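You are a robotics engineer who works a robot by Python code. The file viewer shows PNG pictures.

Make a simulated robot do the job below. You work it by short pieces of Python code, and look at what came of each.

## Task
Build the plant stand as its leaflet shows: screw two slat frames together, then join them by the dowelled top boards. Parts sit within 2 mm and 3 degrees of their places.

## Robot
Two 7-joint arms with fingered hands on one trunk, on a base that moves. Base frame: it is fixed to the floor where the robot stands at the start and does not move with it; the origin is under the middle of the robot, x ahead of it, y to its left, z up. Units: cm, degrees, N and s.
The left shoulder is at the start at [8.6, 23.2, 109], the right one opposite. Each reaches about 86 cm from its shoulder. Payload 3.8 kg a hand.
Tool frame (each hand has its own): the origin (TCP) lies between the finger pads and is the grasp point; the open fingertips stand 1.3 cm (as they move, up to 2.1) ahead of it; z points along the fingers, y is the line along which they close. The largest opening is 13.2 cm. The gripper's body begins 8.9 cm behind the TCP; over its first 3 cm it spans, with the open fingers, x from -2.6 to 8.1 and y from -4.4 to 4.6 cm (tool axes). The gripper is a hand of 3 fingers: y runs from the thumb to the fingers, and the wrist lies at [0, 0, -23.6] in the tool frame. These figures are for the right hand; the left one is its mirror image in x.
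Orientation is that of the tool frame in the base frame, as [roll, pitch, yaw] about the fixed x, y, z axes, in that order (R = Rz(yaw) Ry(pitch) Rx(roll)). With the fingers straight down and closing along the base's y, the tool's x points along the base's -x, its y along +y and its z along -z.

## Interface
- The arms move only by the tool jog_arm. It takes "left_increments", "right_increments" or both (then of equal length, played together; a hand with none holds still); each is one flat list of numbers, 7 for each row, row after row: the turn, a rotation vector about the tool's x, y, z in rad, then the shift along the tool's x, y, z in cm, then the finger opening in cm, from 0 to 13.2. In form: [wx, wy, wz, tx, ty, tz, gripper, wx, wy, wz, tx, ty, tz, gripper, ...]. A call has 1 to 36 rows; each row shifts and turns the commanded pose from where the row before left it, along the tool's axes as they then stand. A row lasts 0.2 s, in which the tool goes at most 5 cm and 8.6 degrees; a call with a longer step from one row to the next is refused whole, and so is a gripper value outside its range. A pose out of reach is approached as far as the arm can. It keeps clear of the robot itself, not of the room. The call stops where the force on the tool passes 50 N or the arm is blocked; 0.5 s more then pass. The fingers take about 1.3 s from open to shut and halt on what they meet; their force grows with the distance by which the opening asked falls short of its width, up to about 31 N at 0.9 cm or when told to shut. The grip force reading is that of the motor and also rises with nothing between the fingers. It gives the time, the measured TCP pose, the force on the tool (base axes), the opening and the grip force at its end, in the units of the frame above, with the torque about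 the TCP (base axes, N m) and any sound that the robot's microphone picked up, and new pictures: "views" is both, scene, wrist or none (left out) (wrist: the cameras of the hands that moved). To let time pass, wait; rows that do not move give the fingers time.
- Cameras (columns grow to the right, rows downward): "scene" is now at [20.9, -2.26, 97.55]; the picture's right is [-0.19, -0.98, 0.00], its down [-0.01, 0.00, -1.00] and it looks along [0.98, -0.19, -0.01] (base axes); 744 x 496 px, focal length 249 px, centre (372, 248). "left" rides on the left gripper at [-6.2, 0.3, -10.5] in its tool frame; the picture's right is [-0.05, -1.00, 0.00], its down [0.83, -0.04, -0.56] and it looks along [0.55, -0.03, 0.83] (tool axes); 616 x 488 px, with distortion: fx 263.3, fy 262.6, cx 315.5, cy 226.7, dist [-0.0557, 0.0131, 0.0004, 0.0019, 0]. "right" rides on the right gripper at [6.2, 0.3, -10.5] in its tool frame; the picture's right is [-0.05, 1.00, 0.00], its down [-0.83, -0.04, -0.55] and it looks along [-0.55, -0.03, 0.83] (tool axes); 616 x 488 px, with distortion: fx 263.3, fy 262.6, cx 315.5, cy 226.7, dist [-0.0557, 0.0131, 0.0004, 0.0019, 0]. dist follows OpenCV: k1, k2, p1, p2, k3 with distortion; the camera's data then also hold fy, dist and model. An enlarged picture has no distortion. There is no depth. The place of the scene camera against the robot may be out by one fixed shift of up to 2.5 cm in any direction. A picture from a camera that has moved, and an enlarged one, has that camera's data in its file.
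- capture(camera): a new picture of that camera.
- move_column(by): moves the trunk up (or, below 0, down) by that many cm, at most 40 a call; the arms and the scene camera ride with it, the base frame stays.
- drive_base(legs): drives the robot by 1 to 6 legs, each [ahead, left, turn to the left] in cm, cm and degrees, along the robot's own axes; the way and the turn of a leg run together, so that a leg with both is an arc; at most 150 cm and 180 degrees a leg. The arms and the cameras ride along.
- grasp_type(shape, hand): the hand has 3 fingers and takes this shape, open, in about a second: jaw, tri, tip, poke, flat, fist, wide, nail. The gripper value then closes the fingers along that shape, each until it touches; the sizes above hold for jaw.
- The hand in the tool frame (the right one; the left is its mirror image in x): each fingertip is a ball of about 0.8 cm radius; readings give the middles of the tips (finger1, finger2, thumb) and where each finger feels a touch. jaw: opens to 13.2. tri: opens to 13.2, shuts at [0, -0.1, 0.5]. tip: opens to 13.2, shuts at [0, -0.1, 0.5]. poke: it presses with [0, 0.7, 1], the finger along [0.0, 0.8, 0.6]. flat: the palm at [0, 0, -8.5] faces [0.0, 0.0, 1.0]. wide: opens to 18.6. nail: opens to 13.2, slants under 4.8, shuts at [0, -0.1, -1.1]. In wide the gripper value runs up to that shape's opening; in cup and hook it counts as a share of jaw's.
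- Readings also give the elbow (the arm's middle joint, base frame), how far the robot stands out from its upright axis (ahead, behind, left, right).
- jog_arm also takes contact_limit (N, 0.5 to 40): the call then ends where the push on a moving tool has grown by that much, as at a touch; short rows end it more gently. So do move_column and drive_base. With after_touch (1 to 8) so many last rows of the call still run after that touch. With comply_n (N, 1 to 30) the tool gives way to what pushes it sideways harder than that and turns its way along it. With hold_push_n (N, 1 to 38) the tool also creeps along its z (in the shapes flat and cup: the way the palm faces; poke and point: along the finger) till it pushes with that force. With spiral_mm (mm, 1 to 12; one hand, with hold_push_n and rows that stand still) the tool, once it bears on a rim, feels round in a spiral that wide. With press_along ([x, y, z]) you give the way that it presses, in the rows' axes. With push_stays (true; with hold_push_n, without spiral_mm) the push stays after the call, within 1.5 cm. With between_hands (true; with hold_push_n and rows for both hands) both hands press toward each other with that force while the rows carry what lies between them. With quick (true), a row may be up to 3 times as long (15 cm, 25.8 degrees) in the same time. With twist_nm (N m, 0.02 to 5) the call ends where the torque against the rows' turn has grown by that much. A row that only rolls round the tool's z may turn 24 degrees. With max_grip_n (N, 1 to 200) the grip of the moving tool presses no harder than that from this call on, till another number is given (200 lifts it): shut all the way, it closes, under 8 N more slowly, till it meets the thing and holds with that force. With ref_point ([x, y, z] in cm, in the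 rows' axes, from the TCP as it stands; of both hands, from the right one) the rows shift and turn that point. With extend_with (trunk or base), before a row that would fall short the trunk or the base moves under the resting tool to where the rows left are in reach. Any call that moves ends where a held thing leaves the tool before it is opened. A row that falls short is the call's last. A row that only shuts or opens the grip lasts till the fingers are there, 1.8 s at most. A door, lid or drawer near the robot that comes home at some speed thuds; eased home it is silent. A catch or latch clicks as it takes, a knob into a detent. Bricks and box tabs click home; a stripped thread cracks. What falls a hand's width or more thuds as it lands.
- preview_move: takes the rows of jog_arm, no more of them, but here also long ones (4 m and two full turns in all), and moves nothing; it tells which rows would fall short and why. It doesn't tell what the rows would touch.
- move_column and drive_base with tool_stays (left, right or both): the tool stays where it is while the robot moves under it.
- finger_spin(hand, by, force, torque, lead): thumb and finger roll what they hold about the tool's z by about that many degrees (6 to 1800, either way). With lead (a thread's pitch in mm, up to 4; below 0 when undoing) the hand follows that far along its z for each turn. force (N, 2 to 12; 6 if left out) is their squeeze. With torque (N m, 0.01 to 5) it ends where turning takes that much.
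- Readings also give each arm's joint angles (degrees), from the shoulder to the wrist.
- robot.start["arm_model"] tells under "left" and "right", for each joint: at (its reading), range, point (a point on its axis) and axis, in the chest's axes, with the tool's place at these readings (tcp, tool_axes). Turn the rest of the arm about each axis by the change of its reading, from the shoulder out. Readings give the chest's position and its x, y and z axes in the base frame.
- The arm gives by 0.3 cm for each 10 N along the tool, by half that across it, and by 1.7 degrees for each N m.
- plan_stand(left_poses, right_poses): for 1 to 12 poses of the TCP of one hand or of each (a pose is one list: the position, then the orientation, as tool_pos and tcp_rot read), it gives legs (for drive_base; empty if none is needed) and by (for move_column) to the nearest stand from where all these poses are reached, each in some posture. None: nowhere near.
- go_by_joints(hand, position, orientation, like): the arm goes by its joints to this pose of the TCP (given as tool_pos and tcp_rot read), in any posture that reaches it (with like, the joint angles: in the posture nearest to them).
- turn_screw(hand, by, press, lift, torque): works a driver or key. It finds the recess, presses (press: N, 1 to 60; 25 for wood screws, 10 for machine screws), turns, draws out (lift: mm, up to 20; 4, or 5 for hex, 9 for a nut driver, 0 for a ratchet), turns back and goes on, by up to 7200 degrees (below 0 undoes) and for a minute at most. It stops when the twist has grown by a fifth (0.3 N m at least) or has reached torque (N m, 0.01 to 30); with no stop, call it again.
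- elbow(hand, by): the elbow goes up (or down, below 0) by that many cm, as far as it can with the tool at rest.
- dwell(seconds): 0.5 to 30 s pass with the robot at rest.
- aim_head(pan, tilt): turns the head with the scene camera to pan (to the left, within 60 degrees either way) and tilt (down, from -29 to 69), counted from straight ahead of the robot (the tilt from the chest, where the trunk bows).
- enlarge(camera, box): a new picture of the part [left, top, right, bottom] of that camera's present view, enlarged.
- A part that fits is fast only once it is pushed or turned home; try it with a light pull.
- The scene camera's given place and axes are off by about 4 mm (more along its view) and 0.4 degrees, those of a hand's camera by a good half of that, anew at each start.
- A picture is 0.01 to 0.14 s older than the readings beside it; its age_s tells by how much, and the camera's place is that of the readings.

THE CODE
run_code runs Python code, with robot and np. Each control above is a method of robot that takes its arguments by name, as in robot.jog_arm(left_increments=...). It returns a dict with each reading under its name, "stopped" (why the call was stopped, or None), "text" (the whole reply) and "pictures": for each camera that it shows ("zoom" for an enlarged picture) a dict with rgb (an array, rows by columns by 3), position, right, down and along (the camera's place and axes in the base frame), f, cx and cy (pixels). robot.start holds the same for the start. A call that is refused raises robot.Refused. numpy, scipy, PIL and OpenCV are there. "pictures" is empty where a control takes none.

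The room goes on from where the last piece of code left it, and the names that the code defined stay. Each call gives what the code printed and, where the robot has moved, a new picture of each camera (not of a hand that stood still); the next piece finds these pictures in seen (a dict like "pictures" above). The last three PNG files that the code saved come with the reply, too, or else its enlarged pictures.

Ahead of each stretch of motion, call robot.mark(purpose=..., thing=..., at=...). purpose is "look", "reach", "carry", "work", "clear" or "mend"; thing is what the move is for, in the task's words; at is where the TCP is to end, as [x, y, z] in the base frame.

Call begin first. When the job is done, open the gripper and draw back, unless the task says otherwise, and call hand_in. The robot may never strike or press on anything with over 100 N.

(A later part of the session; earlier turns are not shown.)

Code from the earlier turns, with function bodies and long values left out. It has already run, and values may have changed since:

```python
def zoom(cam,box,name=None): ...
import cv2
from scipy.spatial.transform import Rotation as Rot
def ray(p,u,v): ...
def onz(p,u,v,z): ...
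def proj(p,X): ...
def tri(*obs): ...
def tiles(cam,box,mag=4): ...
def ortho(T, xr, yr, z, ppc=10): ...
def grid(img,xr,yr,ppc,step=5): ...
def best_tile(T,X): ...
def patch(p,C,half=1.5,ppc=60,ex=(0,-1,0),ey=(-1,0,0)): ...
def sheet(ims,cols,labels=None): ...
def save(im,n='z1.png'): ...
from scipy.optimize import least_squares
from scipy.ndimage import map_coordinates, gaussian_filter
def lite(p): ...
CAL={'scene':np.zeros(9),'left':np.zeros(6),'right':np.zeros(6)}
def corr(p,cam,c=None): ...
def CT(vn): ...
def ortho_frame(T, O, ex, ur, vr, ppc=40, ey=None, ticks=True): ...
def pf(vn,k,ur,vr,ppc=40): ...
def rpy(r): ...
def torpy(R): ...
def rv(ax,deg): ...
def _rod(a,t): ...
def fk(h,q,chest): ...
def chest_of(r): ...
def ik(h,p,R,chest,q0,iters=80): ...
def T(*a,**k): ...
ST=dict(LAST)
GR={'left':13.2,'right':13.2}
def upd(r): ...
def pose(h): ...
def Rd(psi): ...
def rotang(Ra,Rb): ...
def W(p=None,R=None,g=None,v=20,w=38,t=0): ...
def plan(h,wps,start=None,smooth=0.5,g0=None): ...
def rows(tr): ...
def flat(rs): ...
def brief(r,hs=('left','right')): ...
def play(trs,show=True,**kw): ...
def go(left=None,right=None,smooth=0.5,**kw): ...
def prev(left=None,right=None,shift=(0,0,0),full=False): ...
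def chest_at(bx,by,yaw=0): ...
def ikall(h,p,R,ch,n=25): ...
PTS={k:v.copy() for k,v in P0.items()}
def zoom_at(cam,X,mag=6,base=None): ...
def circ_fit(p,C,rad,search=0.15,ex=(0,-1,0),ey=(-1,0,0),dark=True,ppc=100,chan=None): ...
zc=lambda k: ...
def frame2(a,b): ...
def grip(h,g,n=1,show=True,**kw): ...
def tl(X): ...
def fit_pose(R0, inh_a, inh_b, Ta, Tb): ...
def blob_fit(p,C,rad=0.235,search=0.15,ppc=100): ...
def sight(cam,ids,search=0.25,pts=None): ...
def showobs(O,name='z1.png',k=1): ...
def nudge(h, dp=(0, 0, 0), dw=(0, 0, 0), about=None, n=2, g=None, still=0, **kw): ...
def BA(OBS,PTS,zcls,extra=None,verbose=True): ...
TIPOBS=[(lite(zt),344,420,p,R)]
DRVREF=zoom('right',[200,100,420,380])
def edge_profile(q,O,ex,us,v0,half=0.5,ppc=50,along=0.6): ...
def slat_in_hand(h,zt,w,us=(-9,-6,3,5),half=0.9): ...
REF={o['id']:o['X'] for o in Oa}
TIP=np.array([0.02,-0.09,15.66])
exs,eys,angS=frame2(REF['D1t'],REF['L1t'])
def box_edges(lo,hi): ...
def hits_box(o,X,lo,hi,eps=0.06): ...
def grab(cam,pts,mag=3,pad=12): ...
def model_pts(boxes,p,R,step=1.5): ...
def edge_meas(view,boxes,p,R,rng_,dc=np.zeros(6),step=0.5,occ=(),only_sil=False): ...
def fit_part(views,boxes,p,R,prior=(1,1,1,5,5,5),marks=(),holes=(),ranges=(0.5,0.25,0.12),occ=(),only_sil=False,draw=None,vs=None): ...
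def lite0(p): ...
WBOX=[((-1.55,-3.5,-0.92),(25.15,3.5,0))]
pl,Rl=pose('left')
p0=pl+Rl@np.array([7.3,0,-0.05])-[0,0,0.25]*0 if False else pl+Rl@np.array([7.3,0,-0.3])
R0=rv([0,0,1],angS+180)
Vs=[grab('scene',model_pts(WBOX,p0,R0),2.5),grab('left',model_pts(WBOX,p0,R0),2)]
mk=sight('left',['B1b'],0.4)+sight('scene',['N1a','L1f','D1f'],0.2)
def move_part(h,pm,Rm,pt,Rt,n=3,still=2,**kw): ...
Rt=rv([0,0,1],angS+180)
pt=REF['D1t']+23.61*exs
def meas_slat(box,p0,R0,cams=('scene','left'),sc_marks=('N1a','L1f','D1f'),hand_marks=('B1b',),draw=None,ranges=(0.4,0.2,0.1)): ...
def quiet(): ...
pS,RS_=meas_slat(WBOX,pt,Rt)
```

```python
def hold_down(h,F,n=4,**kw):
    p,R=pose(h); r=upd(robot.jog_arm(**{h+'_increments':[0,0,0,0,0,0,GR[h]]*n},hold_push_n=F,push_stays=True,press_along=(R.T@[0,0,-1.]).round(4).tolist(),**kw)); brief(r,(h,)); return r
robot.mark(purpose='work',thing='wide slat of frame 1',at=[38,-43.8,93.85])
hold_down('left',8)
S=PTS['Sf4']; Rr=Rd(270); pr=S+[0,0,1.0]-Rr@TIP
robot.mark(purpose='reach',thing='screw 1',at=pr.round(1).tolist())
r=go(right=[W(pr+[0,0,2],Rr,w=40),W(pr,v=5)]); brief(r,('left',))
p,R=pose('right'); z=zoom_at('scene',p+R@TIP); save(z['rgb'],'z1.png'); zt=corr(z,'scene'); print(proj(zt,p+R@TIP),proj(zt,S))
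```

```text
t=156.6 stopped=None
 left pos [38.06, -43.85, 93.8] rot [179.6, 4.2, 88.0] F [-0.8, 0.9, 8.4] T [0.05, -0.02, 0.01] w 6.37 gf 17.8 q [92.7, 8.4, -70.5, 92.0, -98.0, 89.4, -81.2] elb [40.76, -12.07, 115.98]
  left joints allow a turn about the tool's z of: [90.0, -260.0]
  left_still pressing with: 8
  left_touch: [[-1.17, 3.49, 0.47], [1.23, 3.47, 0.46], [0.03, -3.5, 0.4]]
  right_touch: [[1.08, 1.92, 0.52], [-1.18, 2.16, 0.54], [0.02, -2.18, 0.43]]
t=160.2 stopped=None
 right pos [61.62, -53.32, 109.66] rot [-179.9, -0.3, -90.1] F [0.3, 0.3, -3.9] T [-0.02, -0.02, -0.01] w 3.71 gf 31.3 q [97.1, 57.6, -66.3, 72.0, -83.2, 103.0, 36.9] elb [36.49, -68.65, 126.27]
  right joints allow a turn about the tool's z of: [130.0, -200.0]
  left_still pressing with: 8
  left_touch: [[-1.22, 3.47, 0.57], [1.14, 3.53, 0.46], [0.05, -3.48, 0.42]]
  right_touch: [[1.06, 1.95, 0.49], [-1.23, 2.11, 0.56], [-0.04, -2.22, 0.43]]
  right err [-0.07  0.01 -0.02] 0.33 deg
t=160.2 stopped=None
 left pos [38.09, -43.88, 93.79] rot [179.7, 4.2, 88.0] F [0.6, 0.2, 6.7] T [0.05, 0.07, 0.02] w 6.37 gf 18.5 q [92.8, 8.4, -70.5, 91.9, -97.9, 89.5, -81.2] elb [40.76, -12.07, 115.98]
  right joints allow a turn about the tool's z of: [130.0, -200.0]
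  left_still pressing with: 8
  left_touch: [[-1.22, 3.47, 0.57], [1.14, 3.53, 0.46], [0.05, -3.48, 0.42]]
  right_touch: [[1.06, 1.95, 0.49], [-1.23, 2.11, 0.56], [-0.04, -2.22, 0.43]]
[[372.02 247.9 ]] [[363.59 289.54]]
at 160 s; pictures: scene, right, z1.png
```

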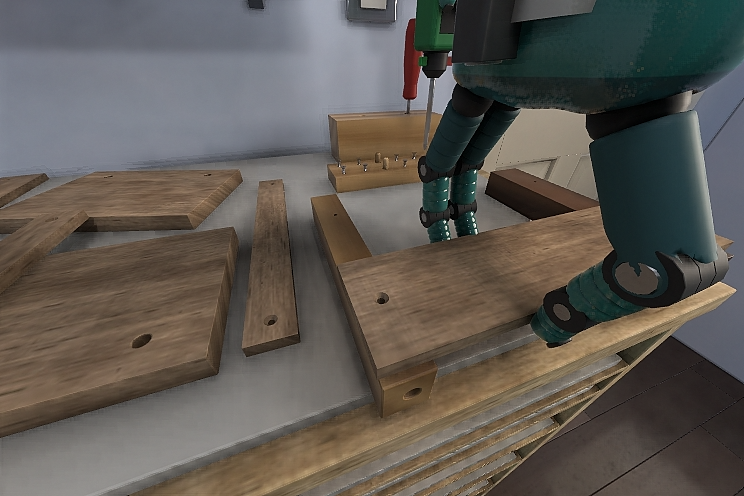

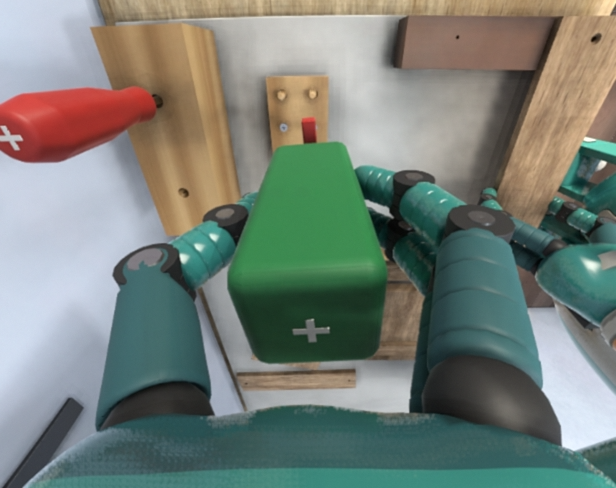

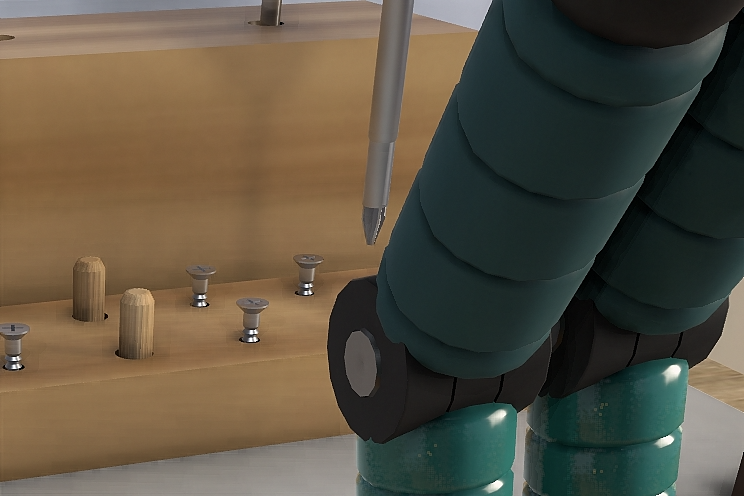

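```python
TIPOBS.append((lite(zt),370,244,p,R))
def solve_tip(obs):
    A=np.zeros((3,3));b=np.zeros(3)
    for q,u,v,p,R in obs:
        o,d=ray(q,u,v);o=R.T@(o-p);d=R.T@d;M=np.eye(3)-np.outer(d,d);A+=M;b+=M@o
    return np.linalg.solve(A,b)
TIP=solve_tip(TIPOBS); print(TIP)
def tip_now(q,u,v,T=None):
    p,R=pose('right'); X=p+R@(TIP if T is None else T); o,d=ray(q,u,v); return o+d*((X-o)@d), X
print(tip_now(zt,370,244),S)
PTS['W2f']=PTS['D1t']+[0,0,0.92]
Ob=sight('right',['W2f','D1f','Sb4'],0.35); showobs(Ob,k=2)
pS,RS_=meas_slat(WBOX,pt,Rt)
```

```text
[-0.   -0.15 15.63]
(array([ 61.81, -53.4 ,  94.07]), array([ 61.8 , -53.4 ,  94.03])) [ 61.78 -53.35  93.02]
0 W2f r49 0.12 0.07 | 1 D1f r49 0.14 -0.06 | 2 Sb4 r49 0.18 -0.06
fit n [107, 65] mad [0.006, 0.005] sd [0.01 0.01 0.02 0.06 0.17 0.06] view corr [[-0.01, -0.0, -0.0, -0.0, -0.0, 0.0], [0.0, -0.03, 0.06, -0.18, 0.01, -0.09]]
err a [-0.04 -0.08  0.01] err b [ 0.05 -0.08 -0.01] rpy [  0.02   0.03 -91.8 ]
at 160 s; pictures: z1.png
```

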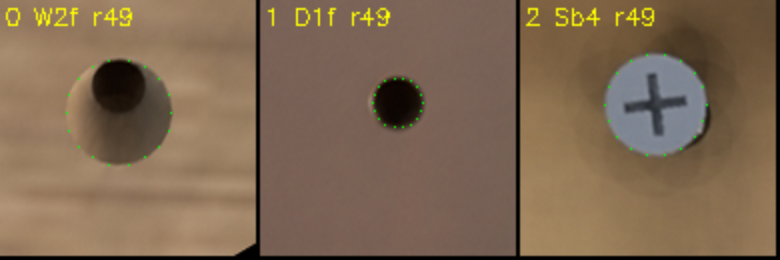

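```python
TR=[corr(p_,'right') for p_ in tiles('right',[390,0,616,110],5)]
exf,eyf,FA=frame2(REF['D1t'],REF['D1f'])
a=ortho_frame(TR,REF['D1t']*[1,1,0]+[0,0,93.01],exf,(-4,17),(-3,4),60); b=ortho_frame(TR,REF['D1t']*[1,1,0]+[0,0,93.93],exf,(-4,17),(-3,4),60)
save(np.vstack([a,b])); print(TR[0]['position'])
```

```text
[ 61.24 -59.47 120.53]
at 160 s; pictures: z1.png
```

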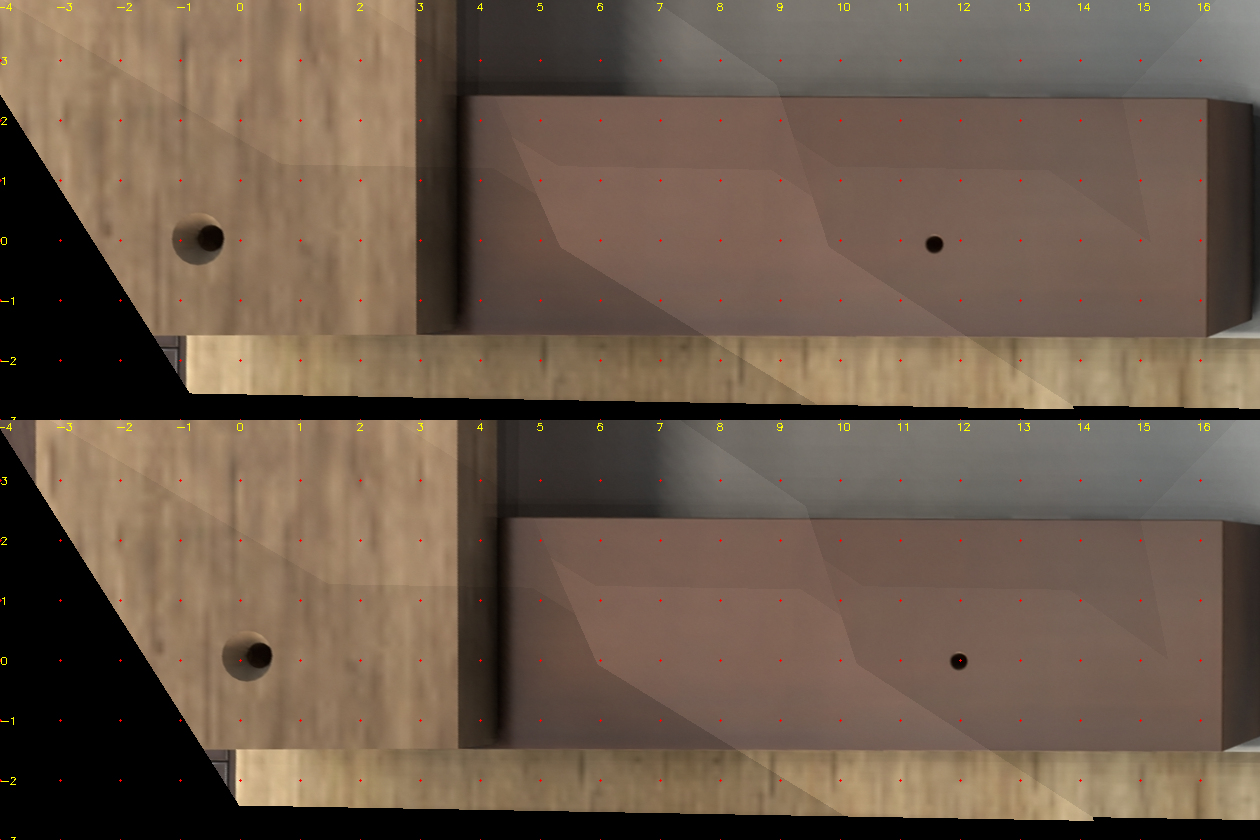

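```python
robot.mark(purpose='carry',thing='wide slat of frame 1',at=[38.05,-43.95,93.8])
pl,Rl=pose('left')
r=play({'left':[(pl,Rl,0),(pl+[0,0,0.3],Rl,0),(pl+[-0.02,-0.10,0.32],Rl,0),(pl+[-0.02,-0.10,0.15],Rl,0)]},show=False)
hold_down('left',8,n=3)
def flush_view():
    TR=[corr(p_,'right') for p_ in tiles('right',[390,0,616,110],5)]
    a=ortho_frame(TR,REF['D1t']*[1,1,0]+[0,0,93.01],exf,(-2,17),(-2.2,1),66); b=ortho_frame(TR,REF['D1t']*[1,1,0]+[0,0,93.93],exf,(-2,17),(-2.2,1),66)
    save(np.vstack([a,b]),'z2.png')
Ob=sight('right',['W2f','D1f','Sb4'],0.35); showobs(Ob)
pS,RS_=meas_slat(WBOX,pt,Rt); flush_view()
```

```text
t=162.2 stopped=None
 left pos [37.95, -43.97, 93.83] rot [179.9, 4.1, 88.1] F [0.2, 0.6, 7.4] T [0.06, 0.06, 0.01] w 6.37 gf 18.1 q [92.8, 8.2, -70.5, 91.7, -97.9, 89.4, -81.2] elb [40.68, -12.5, 116.06]
  left joints allow a turn about the tool's z of: [90.0, -260.0]
  left_still pressing with: 8
  left_touch: [[-1.19, 3.46, 0.51], [1.2, 3.42, 0.51], [0.07, -3.5, 0.42]]
  right_touch: [[1.12, 1.94, 0.53], [-1.22, 2.02, 0.45], [-0.02, -2.17, 0.44]]
0 W2f r52 0.00 -0.00 | 1 D1f r52 0.13 -0.06 | 2 Sb4 r52 0.18 -0.05
fit n [110, 66] mad [0.006, 0.006] sd [0.01 0.01 0.02 0.06 0.17 0.06] view corr [[-0.01, -0.0, -0.0, -0.0, -0.0, 0.0], [0.02, 0.06, 0.05, -0.2, 0.02, -0.1]]
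err a [-0.14 -0.16  0.01] err b [-0.03 -0.17 -0.02] rpy [ -0.01   0.07 -91.78]
at 164 s; pictures: scene, z1.png, z2.png
```

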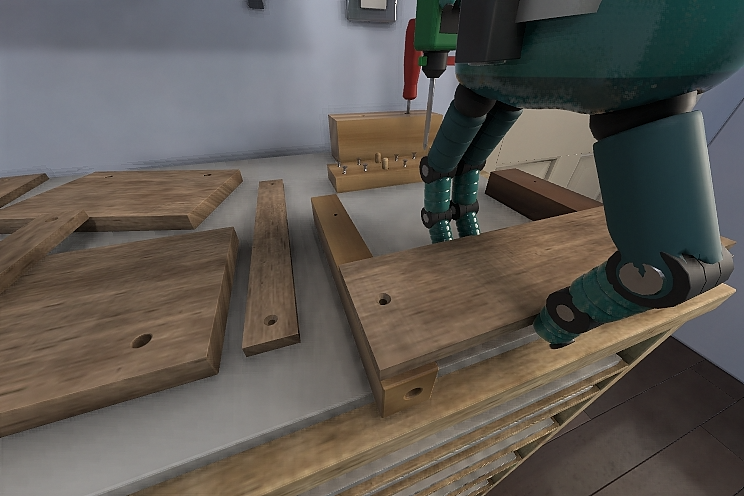

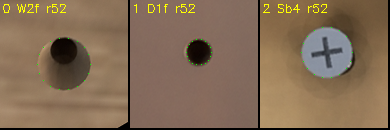

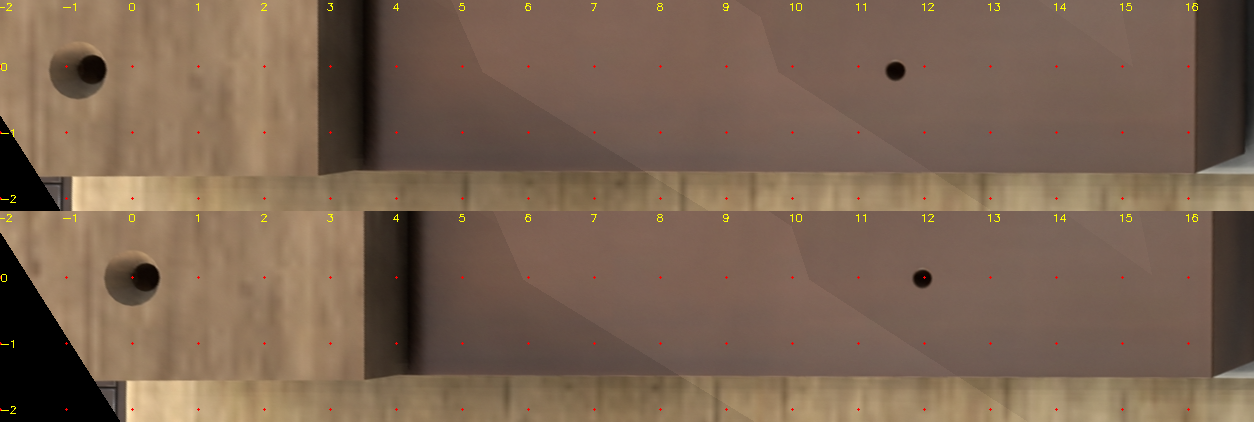

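```python
robot.mark(purpose='work',thing='screw 1',at=[61.6,-53.3,110.3])
r=upd(robot.turn_screw(hand='right',by=360,press=6,lift=20)); brief(r)
p,R=pose('right'); z=zoom_at('scene',p+R@TIP); save(z['rgb'],'z1.png')
```

```text
t=204.2 stopped=None
 left pos [37.94, -43.99, 93.82] rot [179.8, 4.1, 88.1] F [0.4, 0.7, 7.5] T [0.04, 0.03, -0.01] w 6.37 gf 17.9 q [92.9, 8.1, -70.5, 91.8, -97.9, 89.4, -81.1] elb [40.68, -12.5, 116.06]
 right pos [62.04, -53.55, 110.41] rot [179.3, 0.0, -156.2] F [-0.2, 0.4, -3.7] T [-0.01, 0.03, 0.0] w 3.71 gf 31.1 q [98.4, 57.3, -67.5, 69.5, -81.8, 102.8, 101.1] elb [36.5, -67.99, 126.83]
  turned: 0.0
  left_still pressing with: 8
  left_touch: [[-1.14, 3.53, 0.57], [1.15, 3.51, 0.63], [0.11, -3.47, 0.44]]
  right_touch: [[1.07, 2.01, 0.51], [-1.27, 2.15, 0.53], [-0.04, -2.11, 0.41]]
at 204 s; pictures: scene, right, z1.png
```

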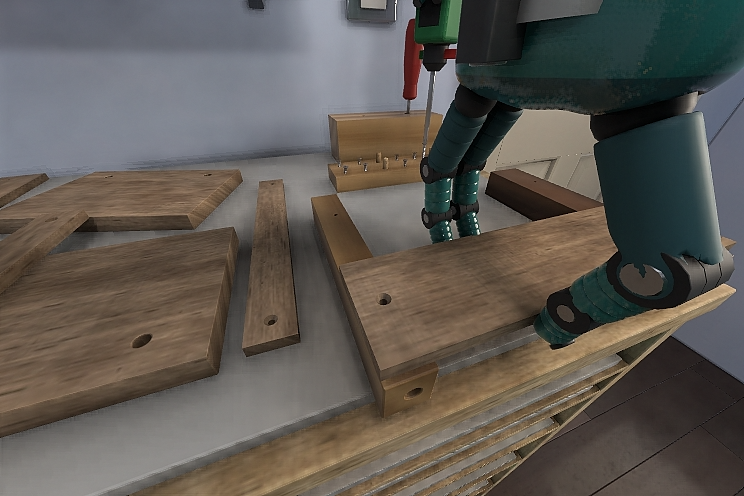

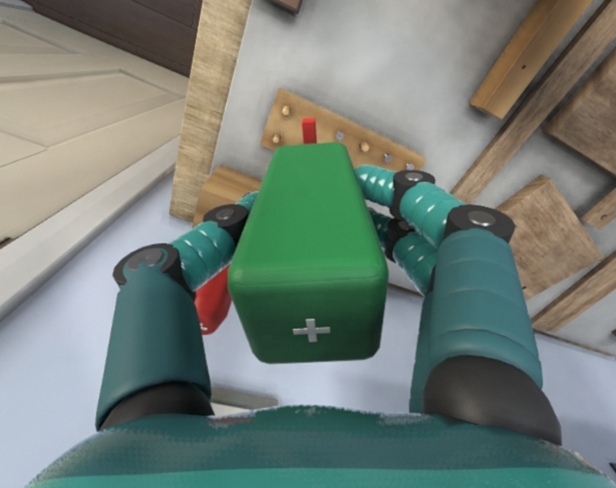

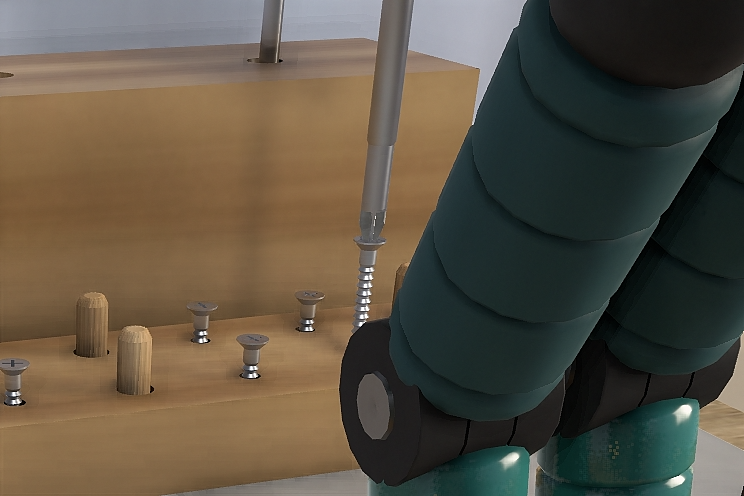

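```python
p,R=pose('right')
robot.mark(purpose='carry',thing='screw 1',at=[37.3,-60,112.8])
r=go(right=[W(p+[0,0,2.5],v=5),W([59,-51.5,114],Rd(206),v=8)])
p,R=pose('right'); z=zoom_at('scene',p+R@(TIP+[0,0,1])); save(z['rgb'],'z1.png'); zt=corr(z,'scene'); print(proj(zt,p+R@TIP),proj(zt,p+R@(TIP+[0,0,2.5])))
prev(right=[W([52,-58,114],Rd(250)),W([37.4,-60,114],Rd(270)),W([37.4,-60,109]),W(None,Rd(190))]);
```

```text
t=206.3 stopped=None
 right pos [58.96, -51.61, 114.04] rot [179.8, 0.0, -154.1] F [-0.3, 0.3, -3.3] T [-0.01, -0.02, 0.0] w 3.71 gf 30.7 q [103.3, 59.9, -69.8, 76.2, -76.7, 104.3, 105.2] elb [35.46, -68.47, 129.65]
  right joints allow a turn about the tool's z of: [70.0, -280.0]
  left_still pressing with: 8
  left_touch: [[-1.2, 3.52, 0.37], [1.14, 3.49, 0.57], [0.03, -3.55, 0.33]]
  right_touch: [[1.1, 2.0, 0.54], [-1.17, 2.09, 0.53], [0.04, -2.04, 0.47]]
  right err [-0.04 -0.11  0.04] 0.22 deg
[[378.55 195.19]] [[362.68 323.42]]
every row is in reach
right fingertips at the last pose, as now bent (base frame): [[35.8, -57.7, 108.3], [38.2, -57.2, 108.3], [37.9, -62.6, 108.4]]
at 206 s; pictures: scene, right, z1.png
```

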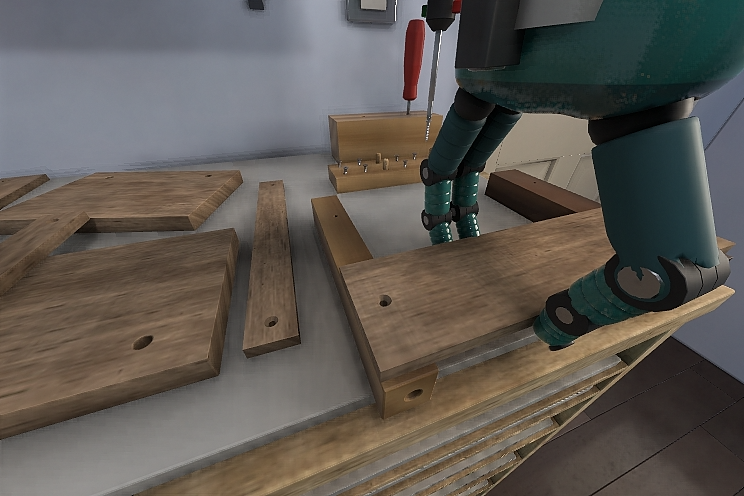

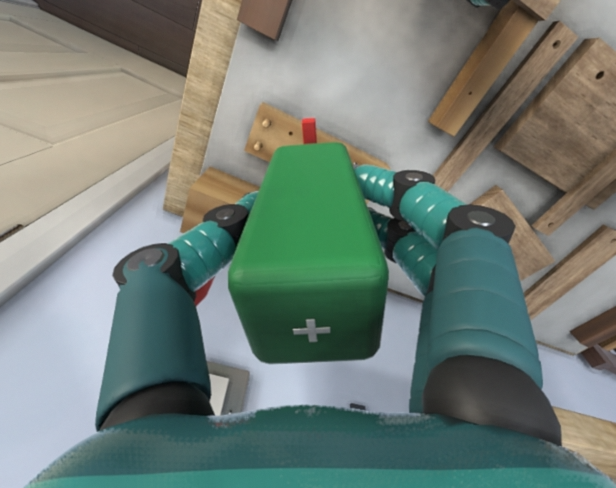

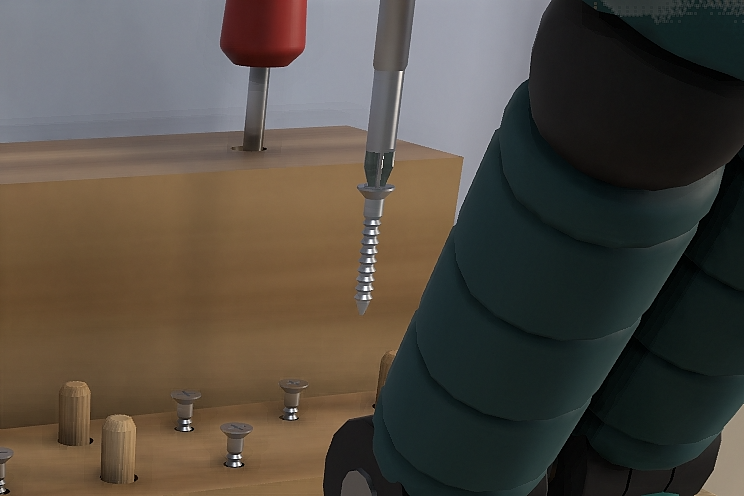

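```python
STIP=TIP+[0,0,2.38]
H1=REF['D1t']+[-0.06,-0.03,0]; H1[2]=93.93
Rr=Rd(268); pr=H1+[0,0,0.7]-Rr@STIP
r=go(right=[W([52,-58,114.2],Rd(250)),W(pr+[0,0,1.5],Rr,v=15),W(pr,v=4)]); brief(r,('left',))
zr=zoom('right',[230,40,400,175],'z1.png')
```

```text
t=209.7 stopped=None
 right pos [37.06, -59.9, 112.42] rot [-179.8, -0.2, -92.1] F [-0.1, 0.0, -3.6] T [-0.01, 0.0, 0.01] w 3.72 gf 31.1 q [90.1, 99.8, -55.3, 126.8, -62.1, 99.5, 54.7] elb [17.68, -81.49, 129.86]
  right joints allow a turn about the tool's z of: [120.0, -230.0]
  left_still pressing with: 8
  left_touch: [[-1.25, 3.44, 0.39], [1.22, 3.34, 0.63], [0.02, -3.5, 0.41]]
  right_touch: [[1.11, 1.97, 0.51], [-1.23, 2.16, 0.49], [0.04, -2.19, 0.37]]
  right err [-0.18  0.12 -0.22] 0.30 deg
t=209.7 stopped=None
 left pos [37.95, -44.04, 93.72] rot [179.8, 4.1, 88.1] F [-0.3, 0.6, 6.8] T [0.03, 0.06, 0.01] w 6.38 gf 17.8 q [92.6, 8.1, -70.7, 91.5, -97.9, 89.2, -81.4] elb [40.34, -12.31, 116.07]
  right joints allow a turn about the tool's z of: [120.0, -230.0]
  left_still pressing with: 8
  left_touch: [[-1.25, 3.44, 0.39], [1.22, 3.34, 0.63], [0.02, -3.5, 0.41]]
  right_touch: [[1.11, 1.97, 0.51], [-1.23, 2.16, 0.49], [0.04, -2.19, 0.37]]
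at 210 s; pictures: scene, right, z1.png
```

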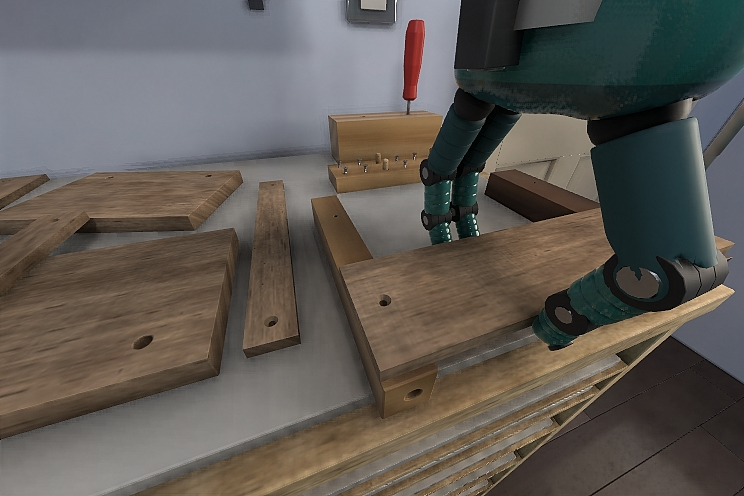

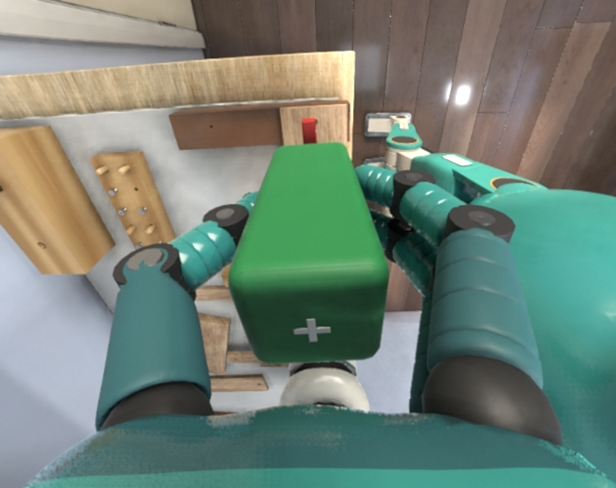

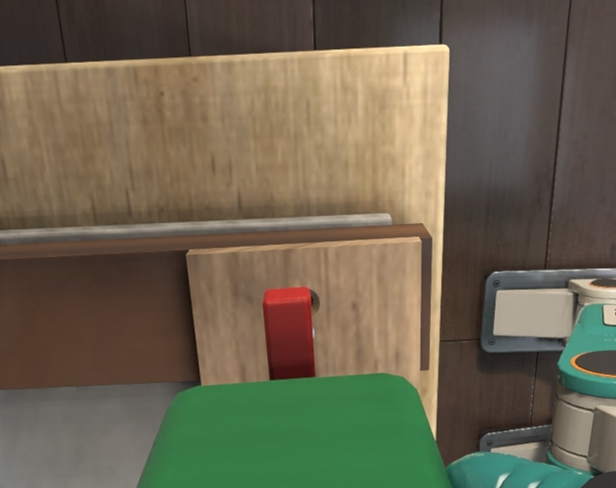

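```python
def hole_from_end(H,inward,halfw,cam='right',name='z1.png'):
    # slat hole from the slat's end and side edges, in the hand camera's own frame
    z=corr(zoom_at(cam,H,mag=4),cam); e=np.array(inward,float)
    im=ortho_frame([z],H,e,(-2.5,2.5),(-4.2,4.2),70); save(im,name)
    return z
z=hole_from_end(H1,exs,3.5)
p,R=pose('right'); X=p+R@STIP; d=X-H1; print('screw point rel',d@exs,d@np.cross([0,0,1],exs),d[2])
o=z['position']
for nm,Xq in (('point',X),('head',p+R@(TIP-[0,0,0.15]))):
    Y=o+(Xq-o)*(93.93-o[2])/(Xq[2]-o[2]); d=Y-H1; print(nm,'drawn at',d@exs,d@np.cross([0,0,1],exs))
```

```text
screw point rel 0.05016370312909736 0.12037492963464119 0.4769141219228743
point drawn at 0.14936109025188068 0.1102783322493039
head drawn at 0.7457717741980282 0.060408360333000004
at 210 s; pictures: z1.png
```

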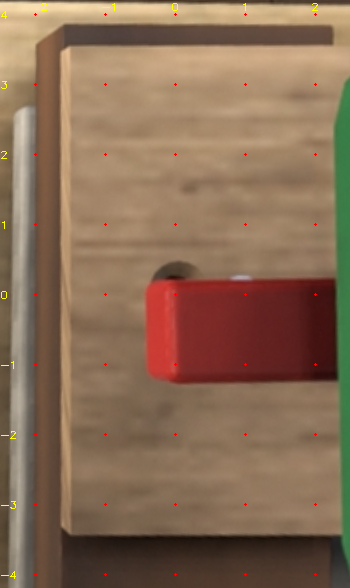

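```python
r=nudge('right',[-0.08,-0.15,0],n=1,still=1,show=False)
robot.mark(purpose='work',thing='screw 1',at=[37.1,-60,109.4])
r=upd(robot.turn_screw(hand='right',by=7200,press=25,lift=15)); brief(r)
p,R=pose('right'); print('bit tip',p+R@TIP)
z=hole_from_end(H1,exs,3.5)
```

```text
t=251.5 stopped=it turns freely and follows no thread
 left pos [37.93, -44.01, 93.68] rot [179.8, 4.2, 88.1] F [-1.0, 1.1, 6.1] T [0.01, 0.04, 0.04] w 6.41 gf 18.3 q [92.5, 8.1, -70.9, 91.5, -98.0, 89.0, -81.4] elb [40.71, -12.49, 116.09]
 right pos [36.95, -59.86, 108.98] rot [179.4, -0.2, -92.2] F [0.4, 0.2, -3.6] T [-0.01, 0.03, 0.0] w 3.71 gf 30.5 q [84.6, 100.5, -55.7, 129.9, -65.3, 95.0, 54.7] elb [17.01, -81.69, 129.21]
  turned: 0.0
  stopped: it turns freely and follows no thread
  left_still pressing with: 8
  left_touch: [[-1.2, 3.41, 0.35], [1.07, 3.52, 0.51], [-0.01, -3.5, 0.41]]
  right_touch: [[1.17, 2.07, 0.56], [-1.18, 2.1, 0.54], [-0.03, -2.15, 0.21]]
bit tip [ 36.93 -59.91  93.35]
at 252 s; pictures: scene, right, z1.png
```

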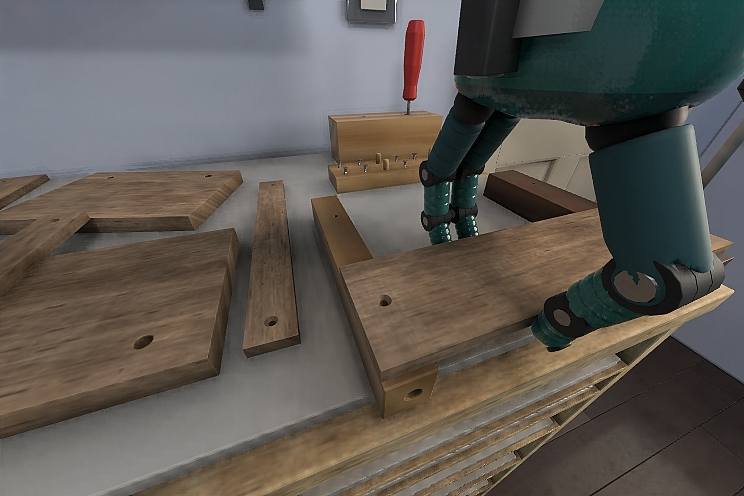

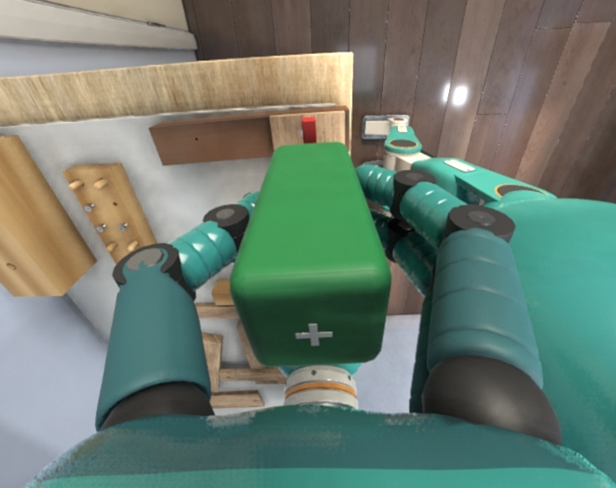

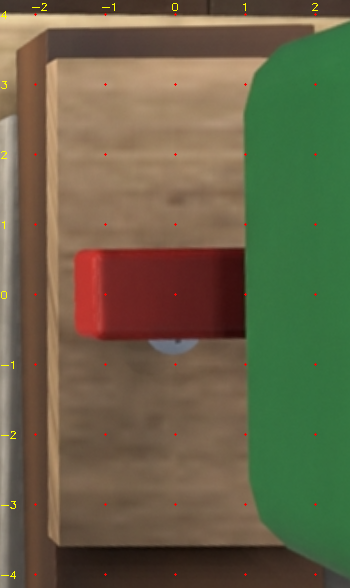

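```python
print(r['text'])
a=zoom('right',[258,80,361,162],'z1.png'); b=zoom('scene',[600,180,744,300],'z2.png'); c=zoom('right',[200,100,420,380]); save(np.hstack([DRVREF['rgb'],c['rgb']]),'z3.png')
```

```text
time_s: 251.5
left_tool_pos: [37.93, -44.01, 93.68]
left_tcp_rot: [179.8, 4.2, 88.1]
left_force: [-1.0, 1.1, 6.1]
left_still pressing with: 8
left_wrist_torque: [0.01, 0.04, 0.04]
left_grip_width: 6.41
left_grasp_force: 18.3
left_shape: jaw
left_fingertips: [[-1.15, 3.98, 0.44], [1.2, 3.91, 0.48], [-0.01, -4.12, 0.42]]
left_touch: [[-1.2, 3.41, 0.35], [1.07, 3.52, 0.51], [-0.01, -3.5, 0.41]]
left_joint angles: [92.5, 8.1, -70.9, 91.5, -98.0, 89.0, -81.4]
left_elbow: [40.71, -12.49, 116.09]
right_tool_pos: [36.95, -59.86, 108.98]
right_tcp_rot: [179.4, -0.2, -92.2]
right_force: [0.4, 0.2, -3.6]
right_wrist_torque: [-0.01, 0.03, 0.0]
right_grip_width: 3.71
right_grasp_force: 30.5
right_shape: jaw
right_fingertips: [[1.24, 2.49, 0.49], [-1.23, 2.62, 0.54], [-0.03, -2.71, 0.31]]
right_touch: [[1.17, 2.07, 0.56], [-1.18, 2.1, 0.54], [-0.03, -2.15, 0.21]]
right_joint angles: [84.6, 100.5, -55.7, 129.9, -65.3, 95.0, 54.7]
right_elbow: [17.01, -81.69, 129.21]
trunk travel left (down, up): [-48.1, 0.1]
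robot x, y, heading: [6.93, -28.06, 0.2]
stands out: [39.6, 28.0, 31.3, 61.1]
chest position: [5.1, -28.02, 118.3]
chest axes: [[0.9925, 0.0017, -0.122], [-0.0017, 1.0, -0.0001], [0.122, 0.0003, 0.9925]]
head pan, tilt: [-21.9, 36.0]
turned: 0.0
stopped: it turns freely and follows no thread
at 256 s; pictures: z1.png, z2.png, z3.png
```

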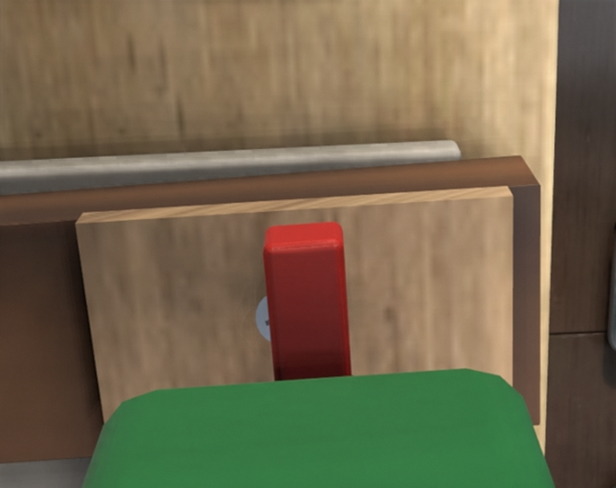

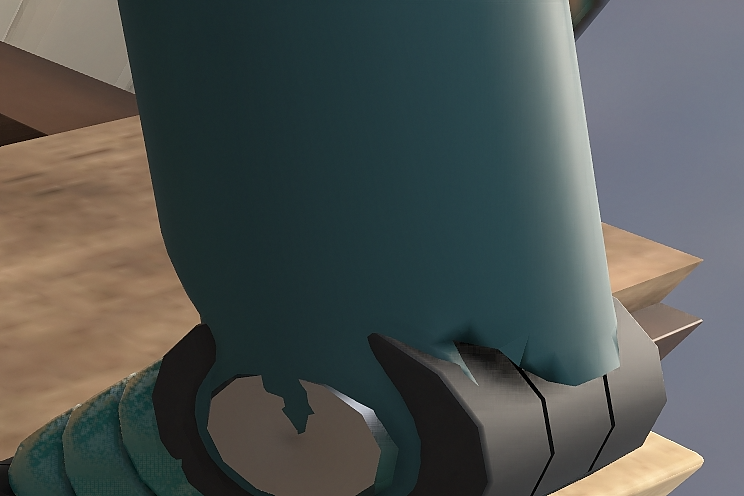

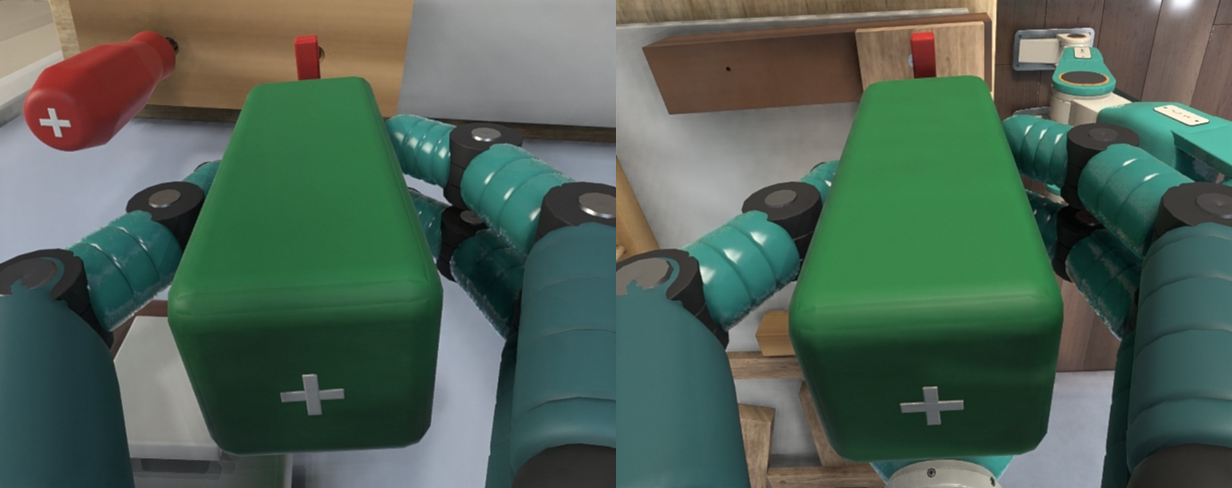

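```python
print(c['position'])
p,R=pose('right')
robot.mark(purpose='clear',thing='screw 1',at=[39.5,-59.9,114])
r=go(right=[W(p+[0,0,3.5],v=4),W(p+[2.0,0,5],v=6)])
zoom_=zoom_at('right',H1); save(zoom_['rgb'],'z1.png'); zq=corr(zoom_,'right')
save(ortho_frame([zq],H1,exs,(-2.5,2.5),(-4.2,4.2),70),'z2.png')
```

```text
[ 36.52 -66.08 119.37]
t=258.5 stopped=None
 right pos [38.73, -60.01, 113.82] rot [179.4, -0.2, -92.2] F [-0.2, 0.7, -4.0] T [0.04, 0.0, 0.01] w 3.71 gf 31.0 q [89.5, 95.8, -52.7, 121.6, -62.4, 103.6, 54.5] elb [19.55, -80.93, 129.64]
  right joints allow a turn about the tool's z of: [120.0, -230.0]
  left_still pressing with: 8
  left_touch: [[-1.19, 3.53, 0.41], [1.15, 3.43, 0.34], [0.0, -3.56, 0.45]]
  right_touch: [[1.04, 2.01, 0.5], [-1.21, 2.08, 0.49], [0.01, -2.09, 0.26]]
  right err [-0.22 -0.15 -0.16] 0.00 deg
at 259 s; pictures: scene, right, z1.png, z2.png
```

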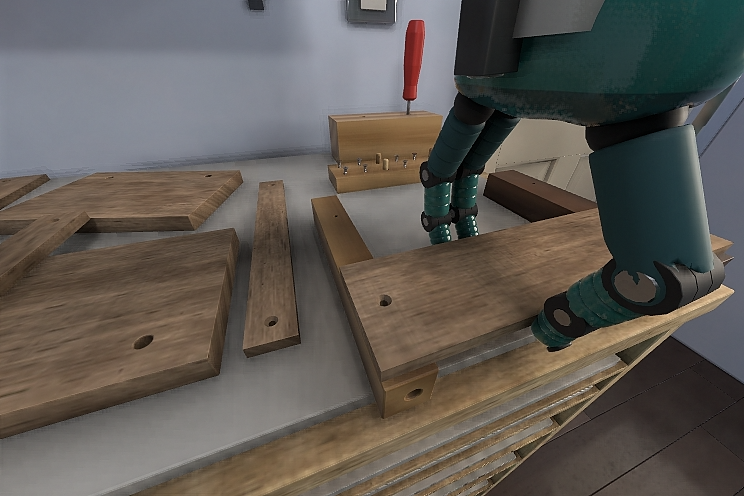

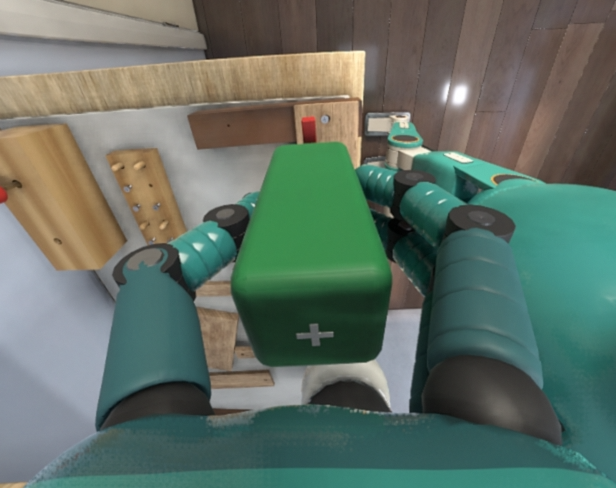

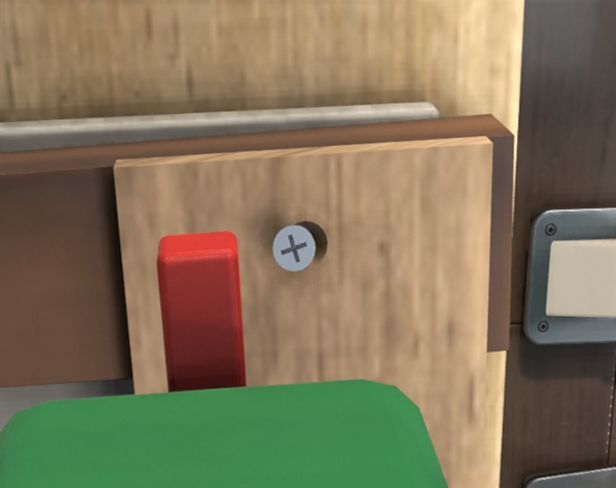

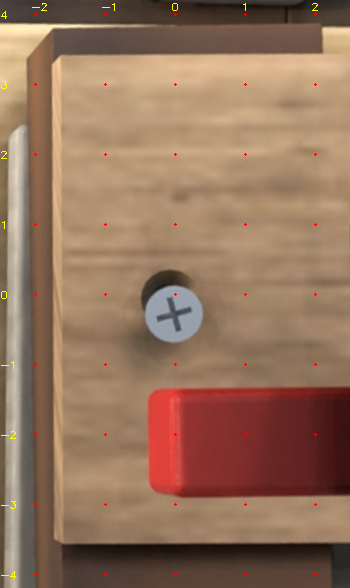

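```python
def radius_fit(q,C,r0=0.4):
    X,_,_,_=circ_fit(q,C,r0,0.4,chan=(1,0,-1)); im=patch(q,X,0.8,200).astype(float); g=gaussian_filter(im[...,0]-im[...,2],1.5); c0=(g.shape[0]-1)/2
    th=np.linspace(0,2*np.pi,48,endpoint=False); rs=np.arange(0.28,0.52,0.0025); pts=[]
    for t in th:
        pr=map_coordinates(g,[c0+rs*200*np.sin(t),c0+rs*200*np.cos(t)],order=1); lv=(pr[:12].mean()+pr[-12:].mean())/2; i=np.argmax(pr>lv); pts.append((rs[i]*np.cos(t),rs[i]*np.sin(t)))
    pts=np.array(pts); s=least_squares(lambda x:np.hypot(pts[:,0]-x[0],pts[:,1]-x[1])-x[2],[0,0,r0],loss='soft_l1',f_scale=0.005)
    return X+[-s.x[1],-s.x[0],0],s.x[2]
X,rr=radius_fit(zq,H1+[0.25,0,0]); print(X-H1,rr)
for k in('Sb4','Sf3','Sb3'):
    q=corr(zoom_at('right',PTS[k]),'right'); print(k,radius_fit(q,PTS[k]))
zs=zoom('scene',[620,150,744,232],'z1.png'); print(proj(corr(zs,'scene'),H1+[0,0,1.4]))
prev(right=[W(pose('right')[0]+[0,0,0],Rd(200))]);
```

```text
[ 0.28 -0.03  0.  ] 0.41335840668523266
Sb4 (array([ 64.81, -53.68,  93.03]), np.float64(0.3934682217857539))
Sf3 (array([ 62.  , -50.53,  93.03]), np.float64(0.3918895927163685))
Sb3 (array([ 64.96, -50.66,  93.03]), np.float64(0.3940960957412987))
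[[316.39 344.03]]
every row is in reach
right fingertips at the last pose, as now bent (base frame): [[37.1, -58.0, 113.4], [39.3, -57.1, 113.4], [40.0, -62.5, 113.6]]
at 259 s; pictures: scene, z1.png
```

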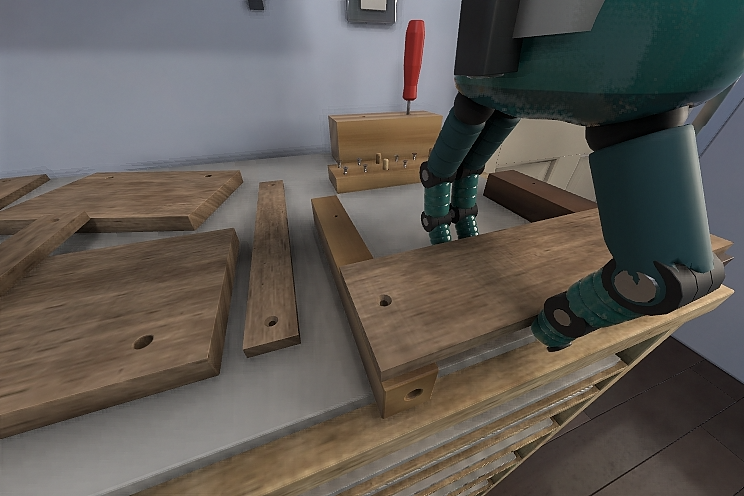

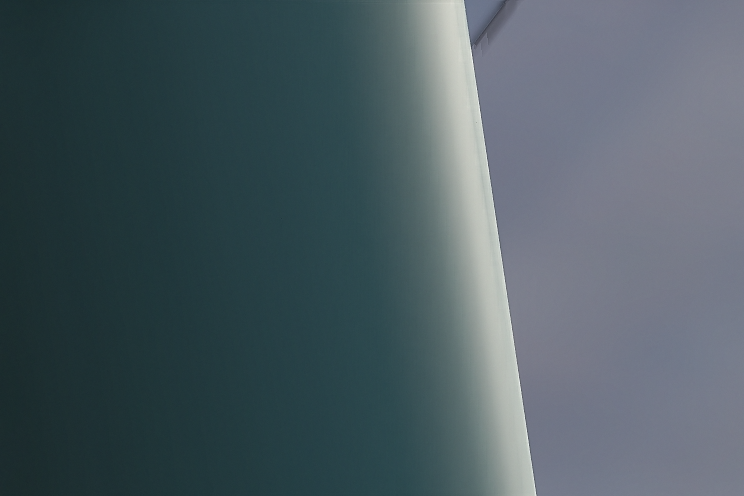

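```python
robot.mark(purpose='look',thing='screw 1',at=ST['right_tool_pos'])
r=upd(robot.aim_head(pan=-48,tilt=30)); brief(r)
z=zoom_at('scene',H1+[0,0,2.2]); save(z['rgb'],'z1.png'); zt=corr(z,'scene'); p,R=pose('right'); print(proj(zt,H1),proj(zt,p+R@TIP),zt['position'])
z2=zoom_at('scene',p+R@[0,0,5.5],mag=4); save(z2['rgb'],'z2.png')
```

```text
t=260.1 stopped=None
 left pos [37.94, -44.01, 93.67] rot [179.8, 4.2, 88.2] F [-1.0, 1.0, 7.6] T [-0.03, 0.03, 0.03] w 6.37 gf 17.5 q [92.5, 8.0, -70.9, 91.5, -98.0, 89.0, -81.4] elb [40.71, -12.49, 116.09]
 right pos [38.76, -60.02, 113.85] rot [179.4, -0.2, -92.1] F [1.2, -0.6, -3.3] T [0.01, -0.01, 0.0] w 3.71 gf 31.1 q [89.6, 95.7, -52.7, 121.5, -62.4, 103.7, 54.5] elb [19.55, -80.93, 129.64]
  cut short: leg 1
  left_still pressing with: 8
  left_touch: [[-1.18, 3.51, 0.4], [1.08, 3.47, 0.38], [-0.02, -3.49, 0.41]]
  right_touch: [[1.07, 2.09, 0.55], [-1.14, 2.08, 0.49], [0.13, -2.15, 0.28]]
[[348.45 368.12]] [[319.56 106.26]] [ 27.58 -36.9  105.14]
at 261 s; pictures: scene, z1.png, z2.png
```

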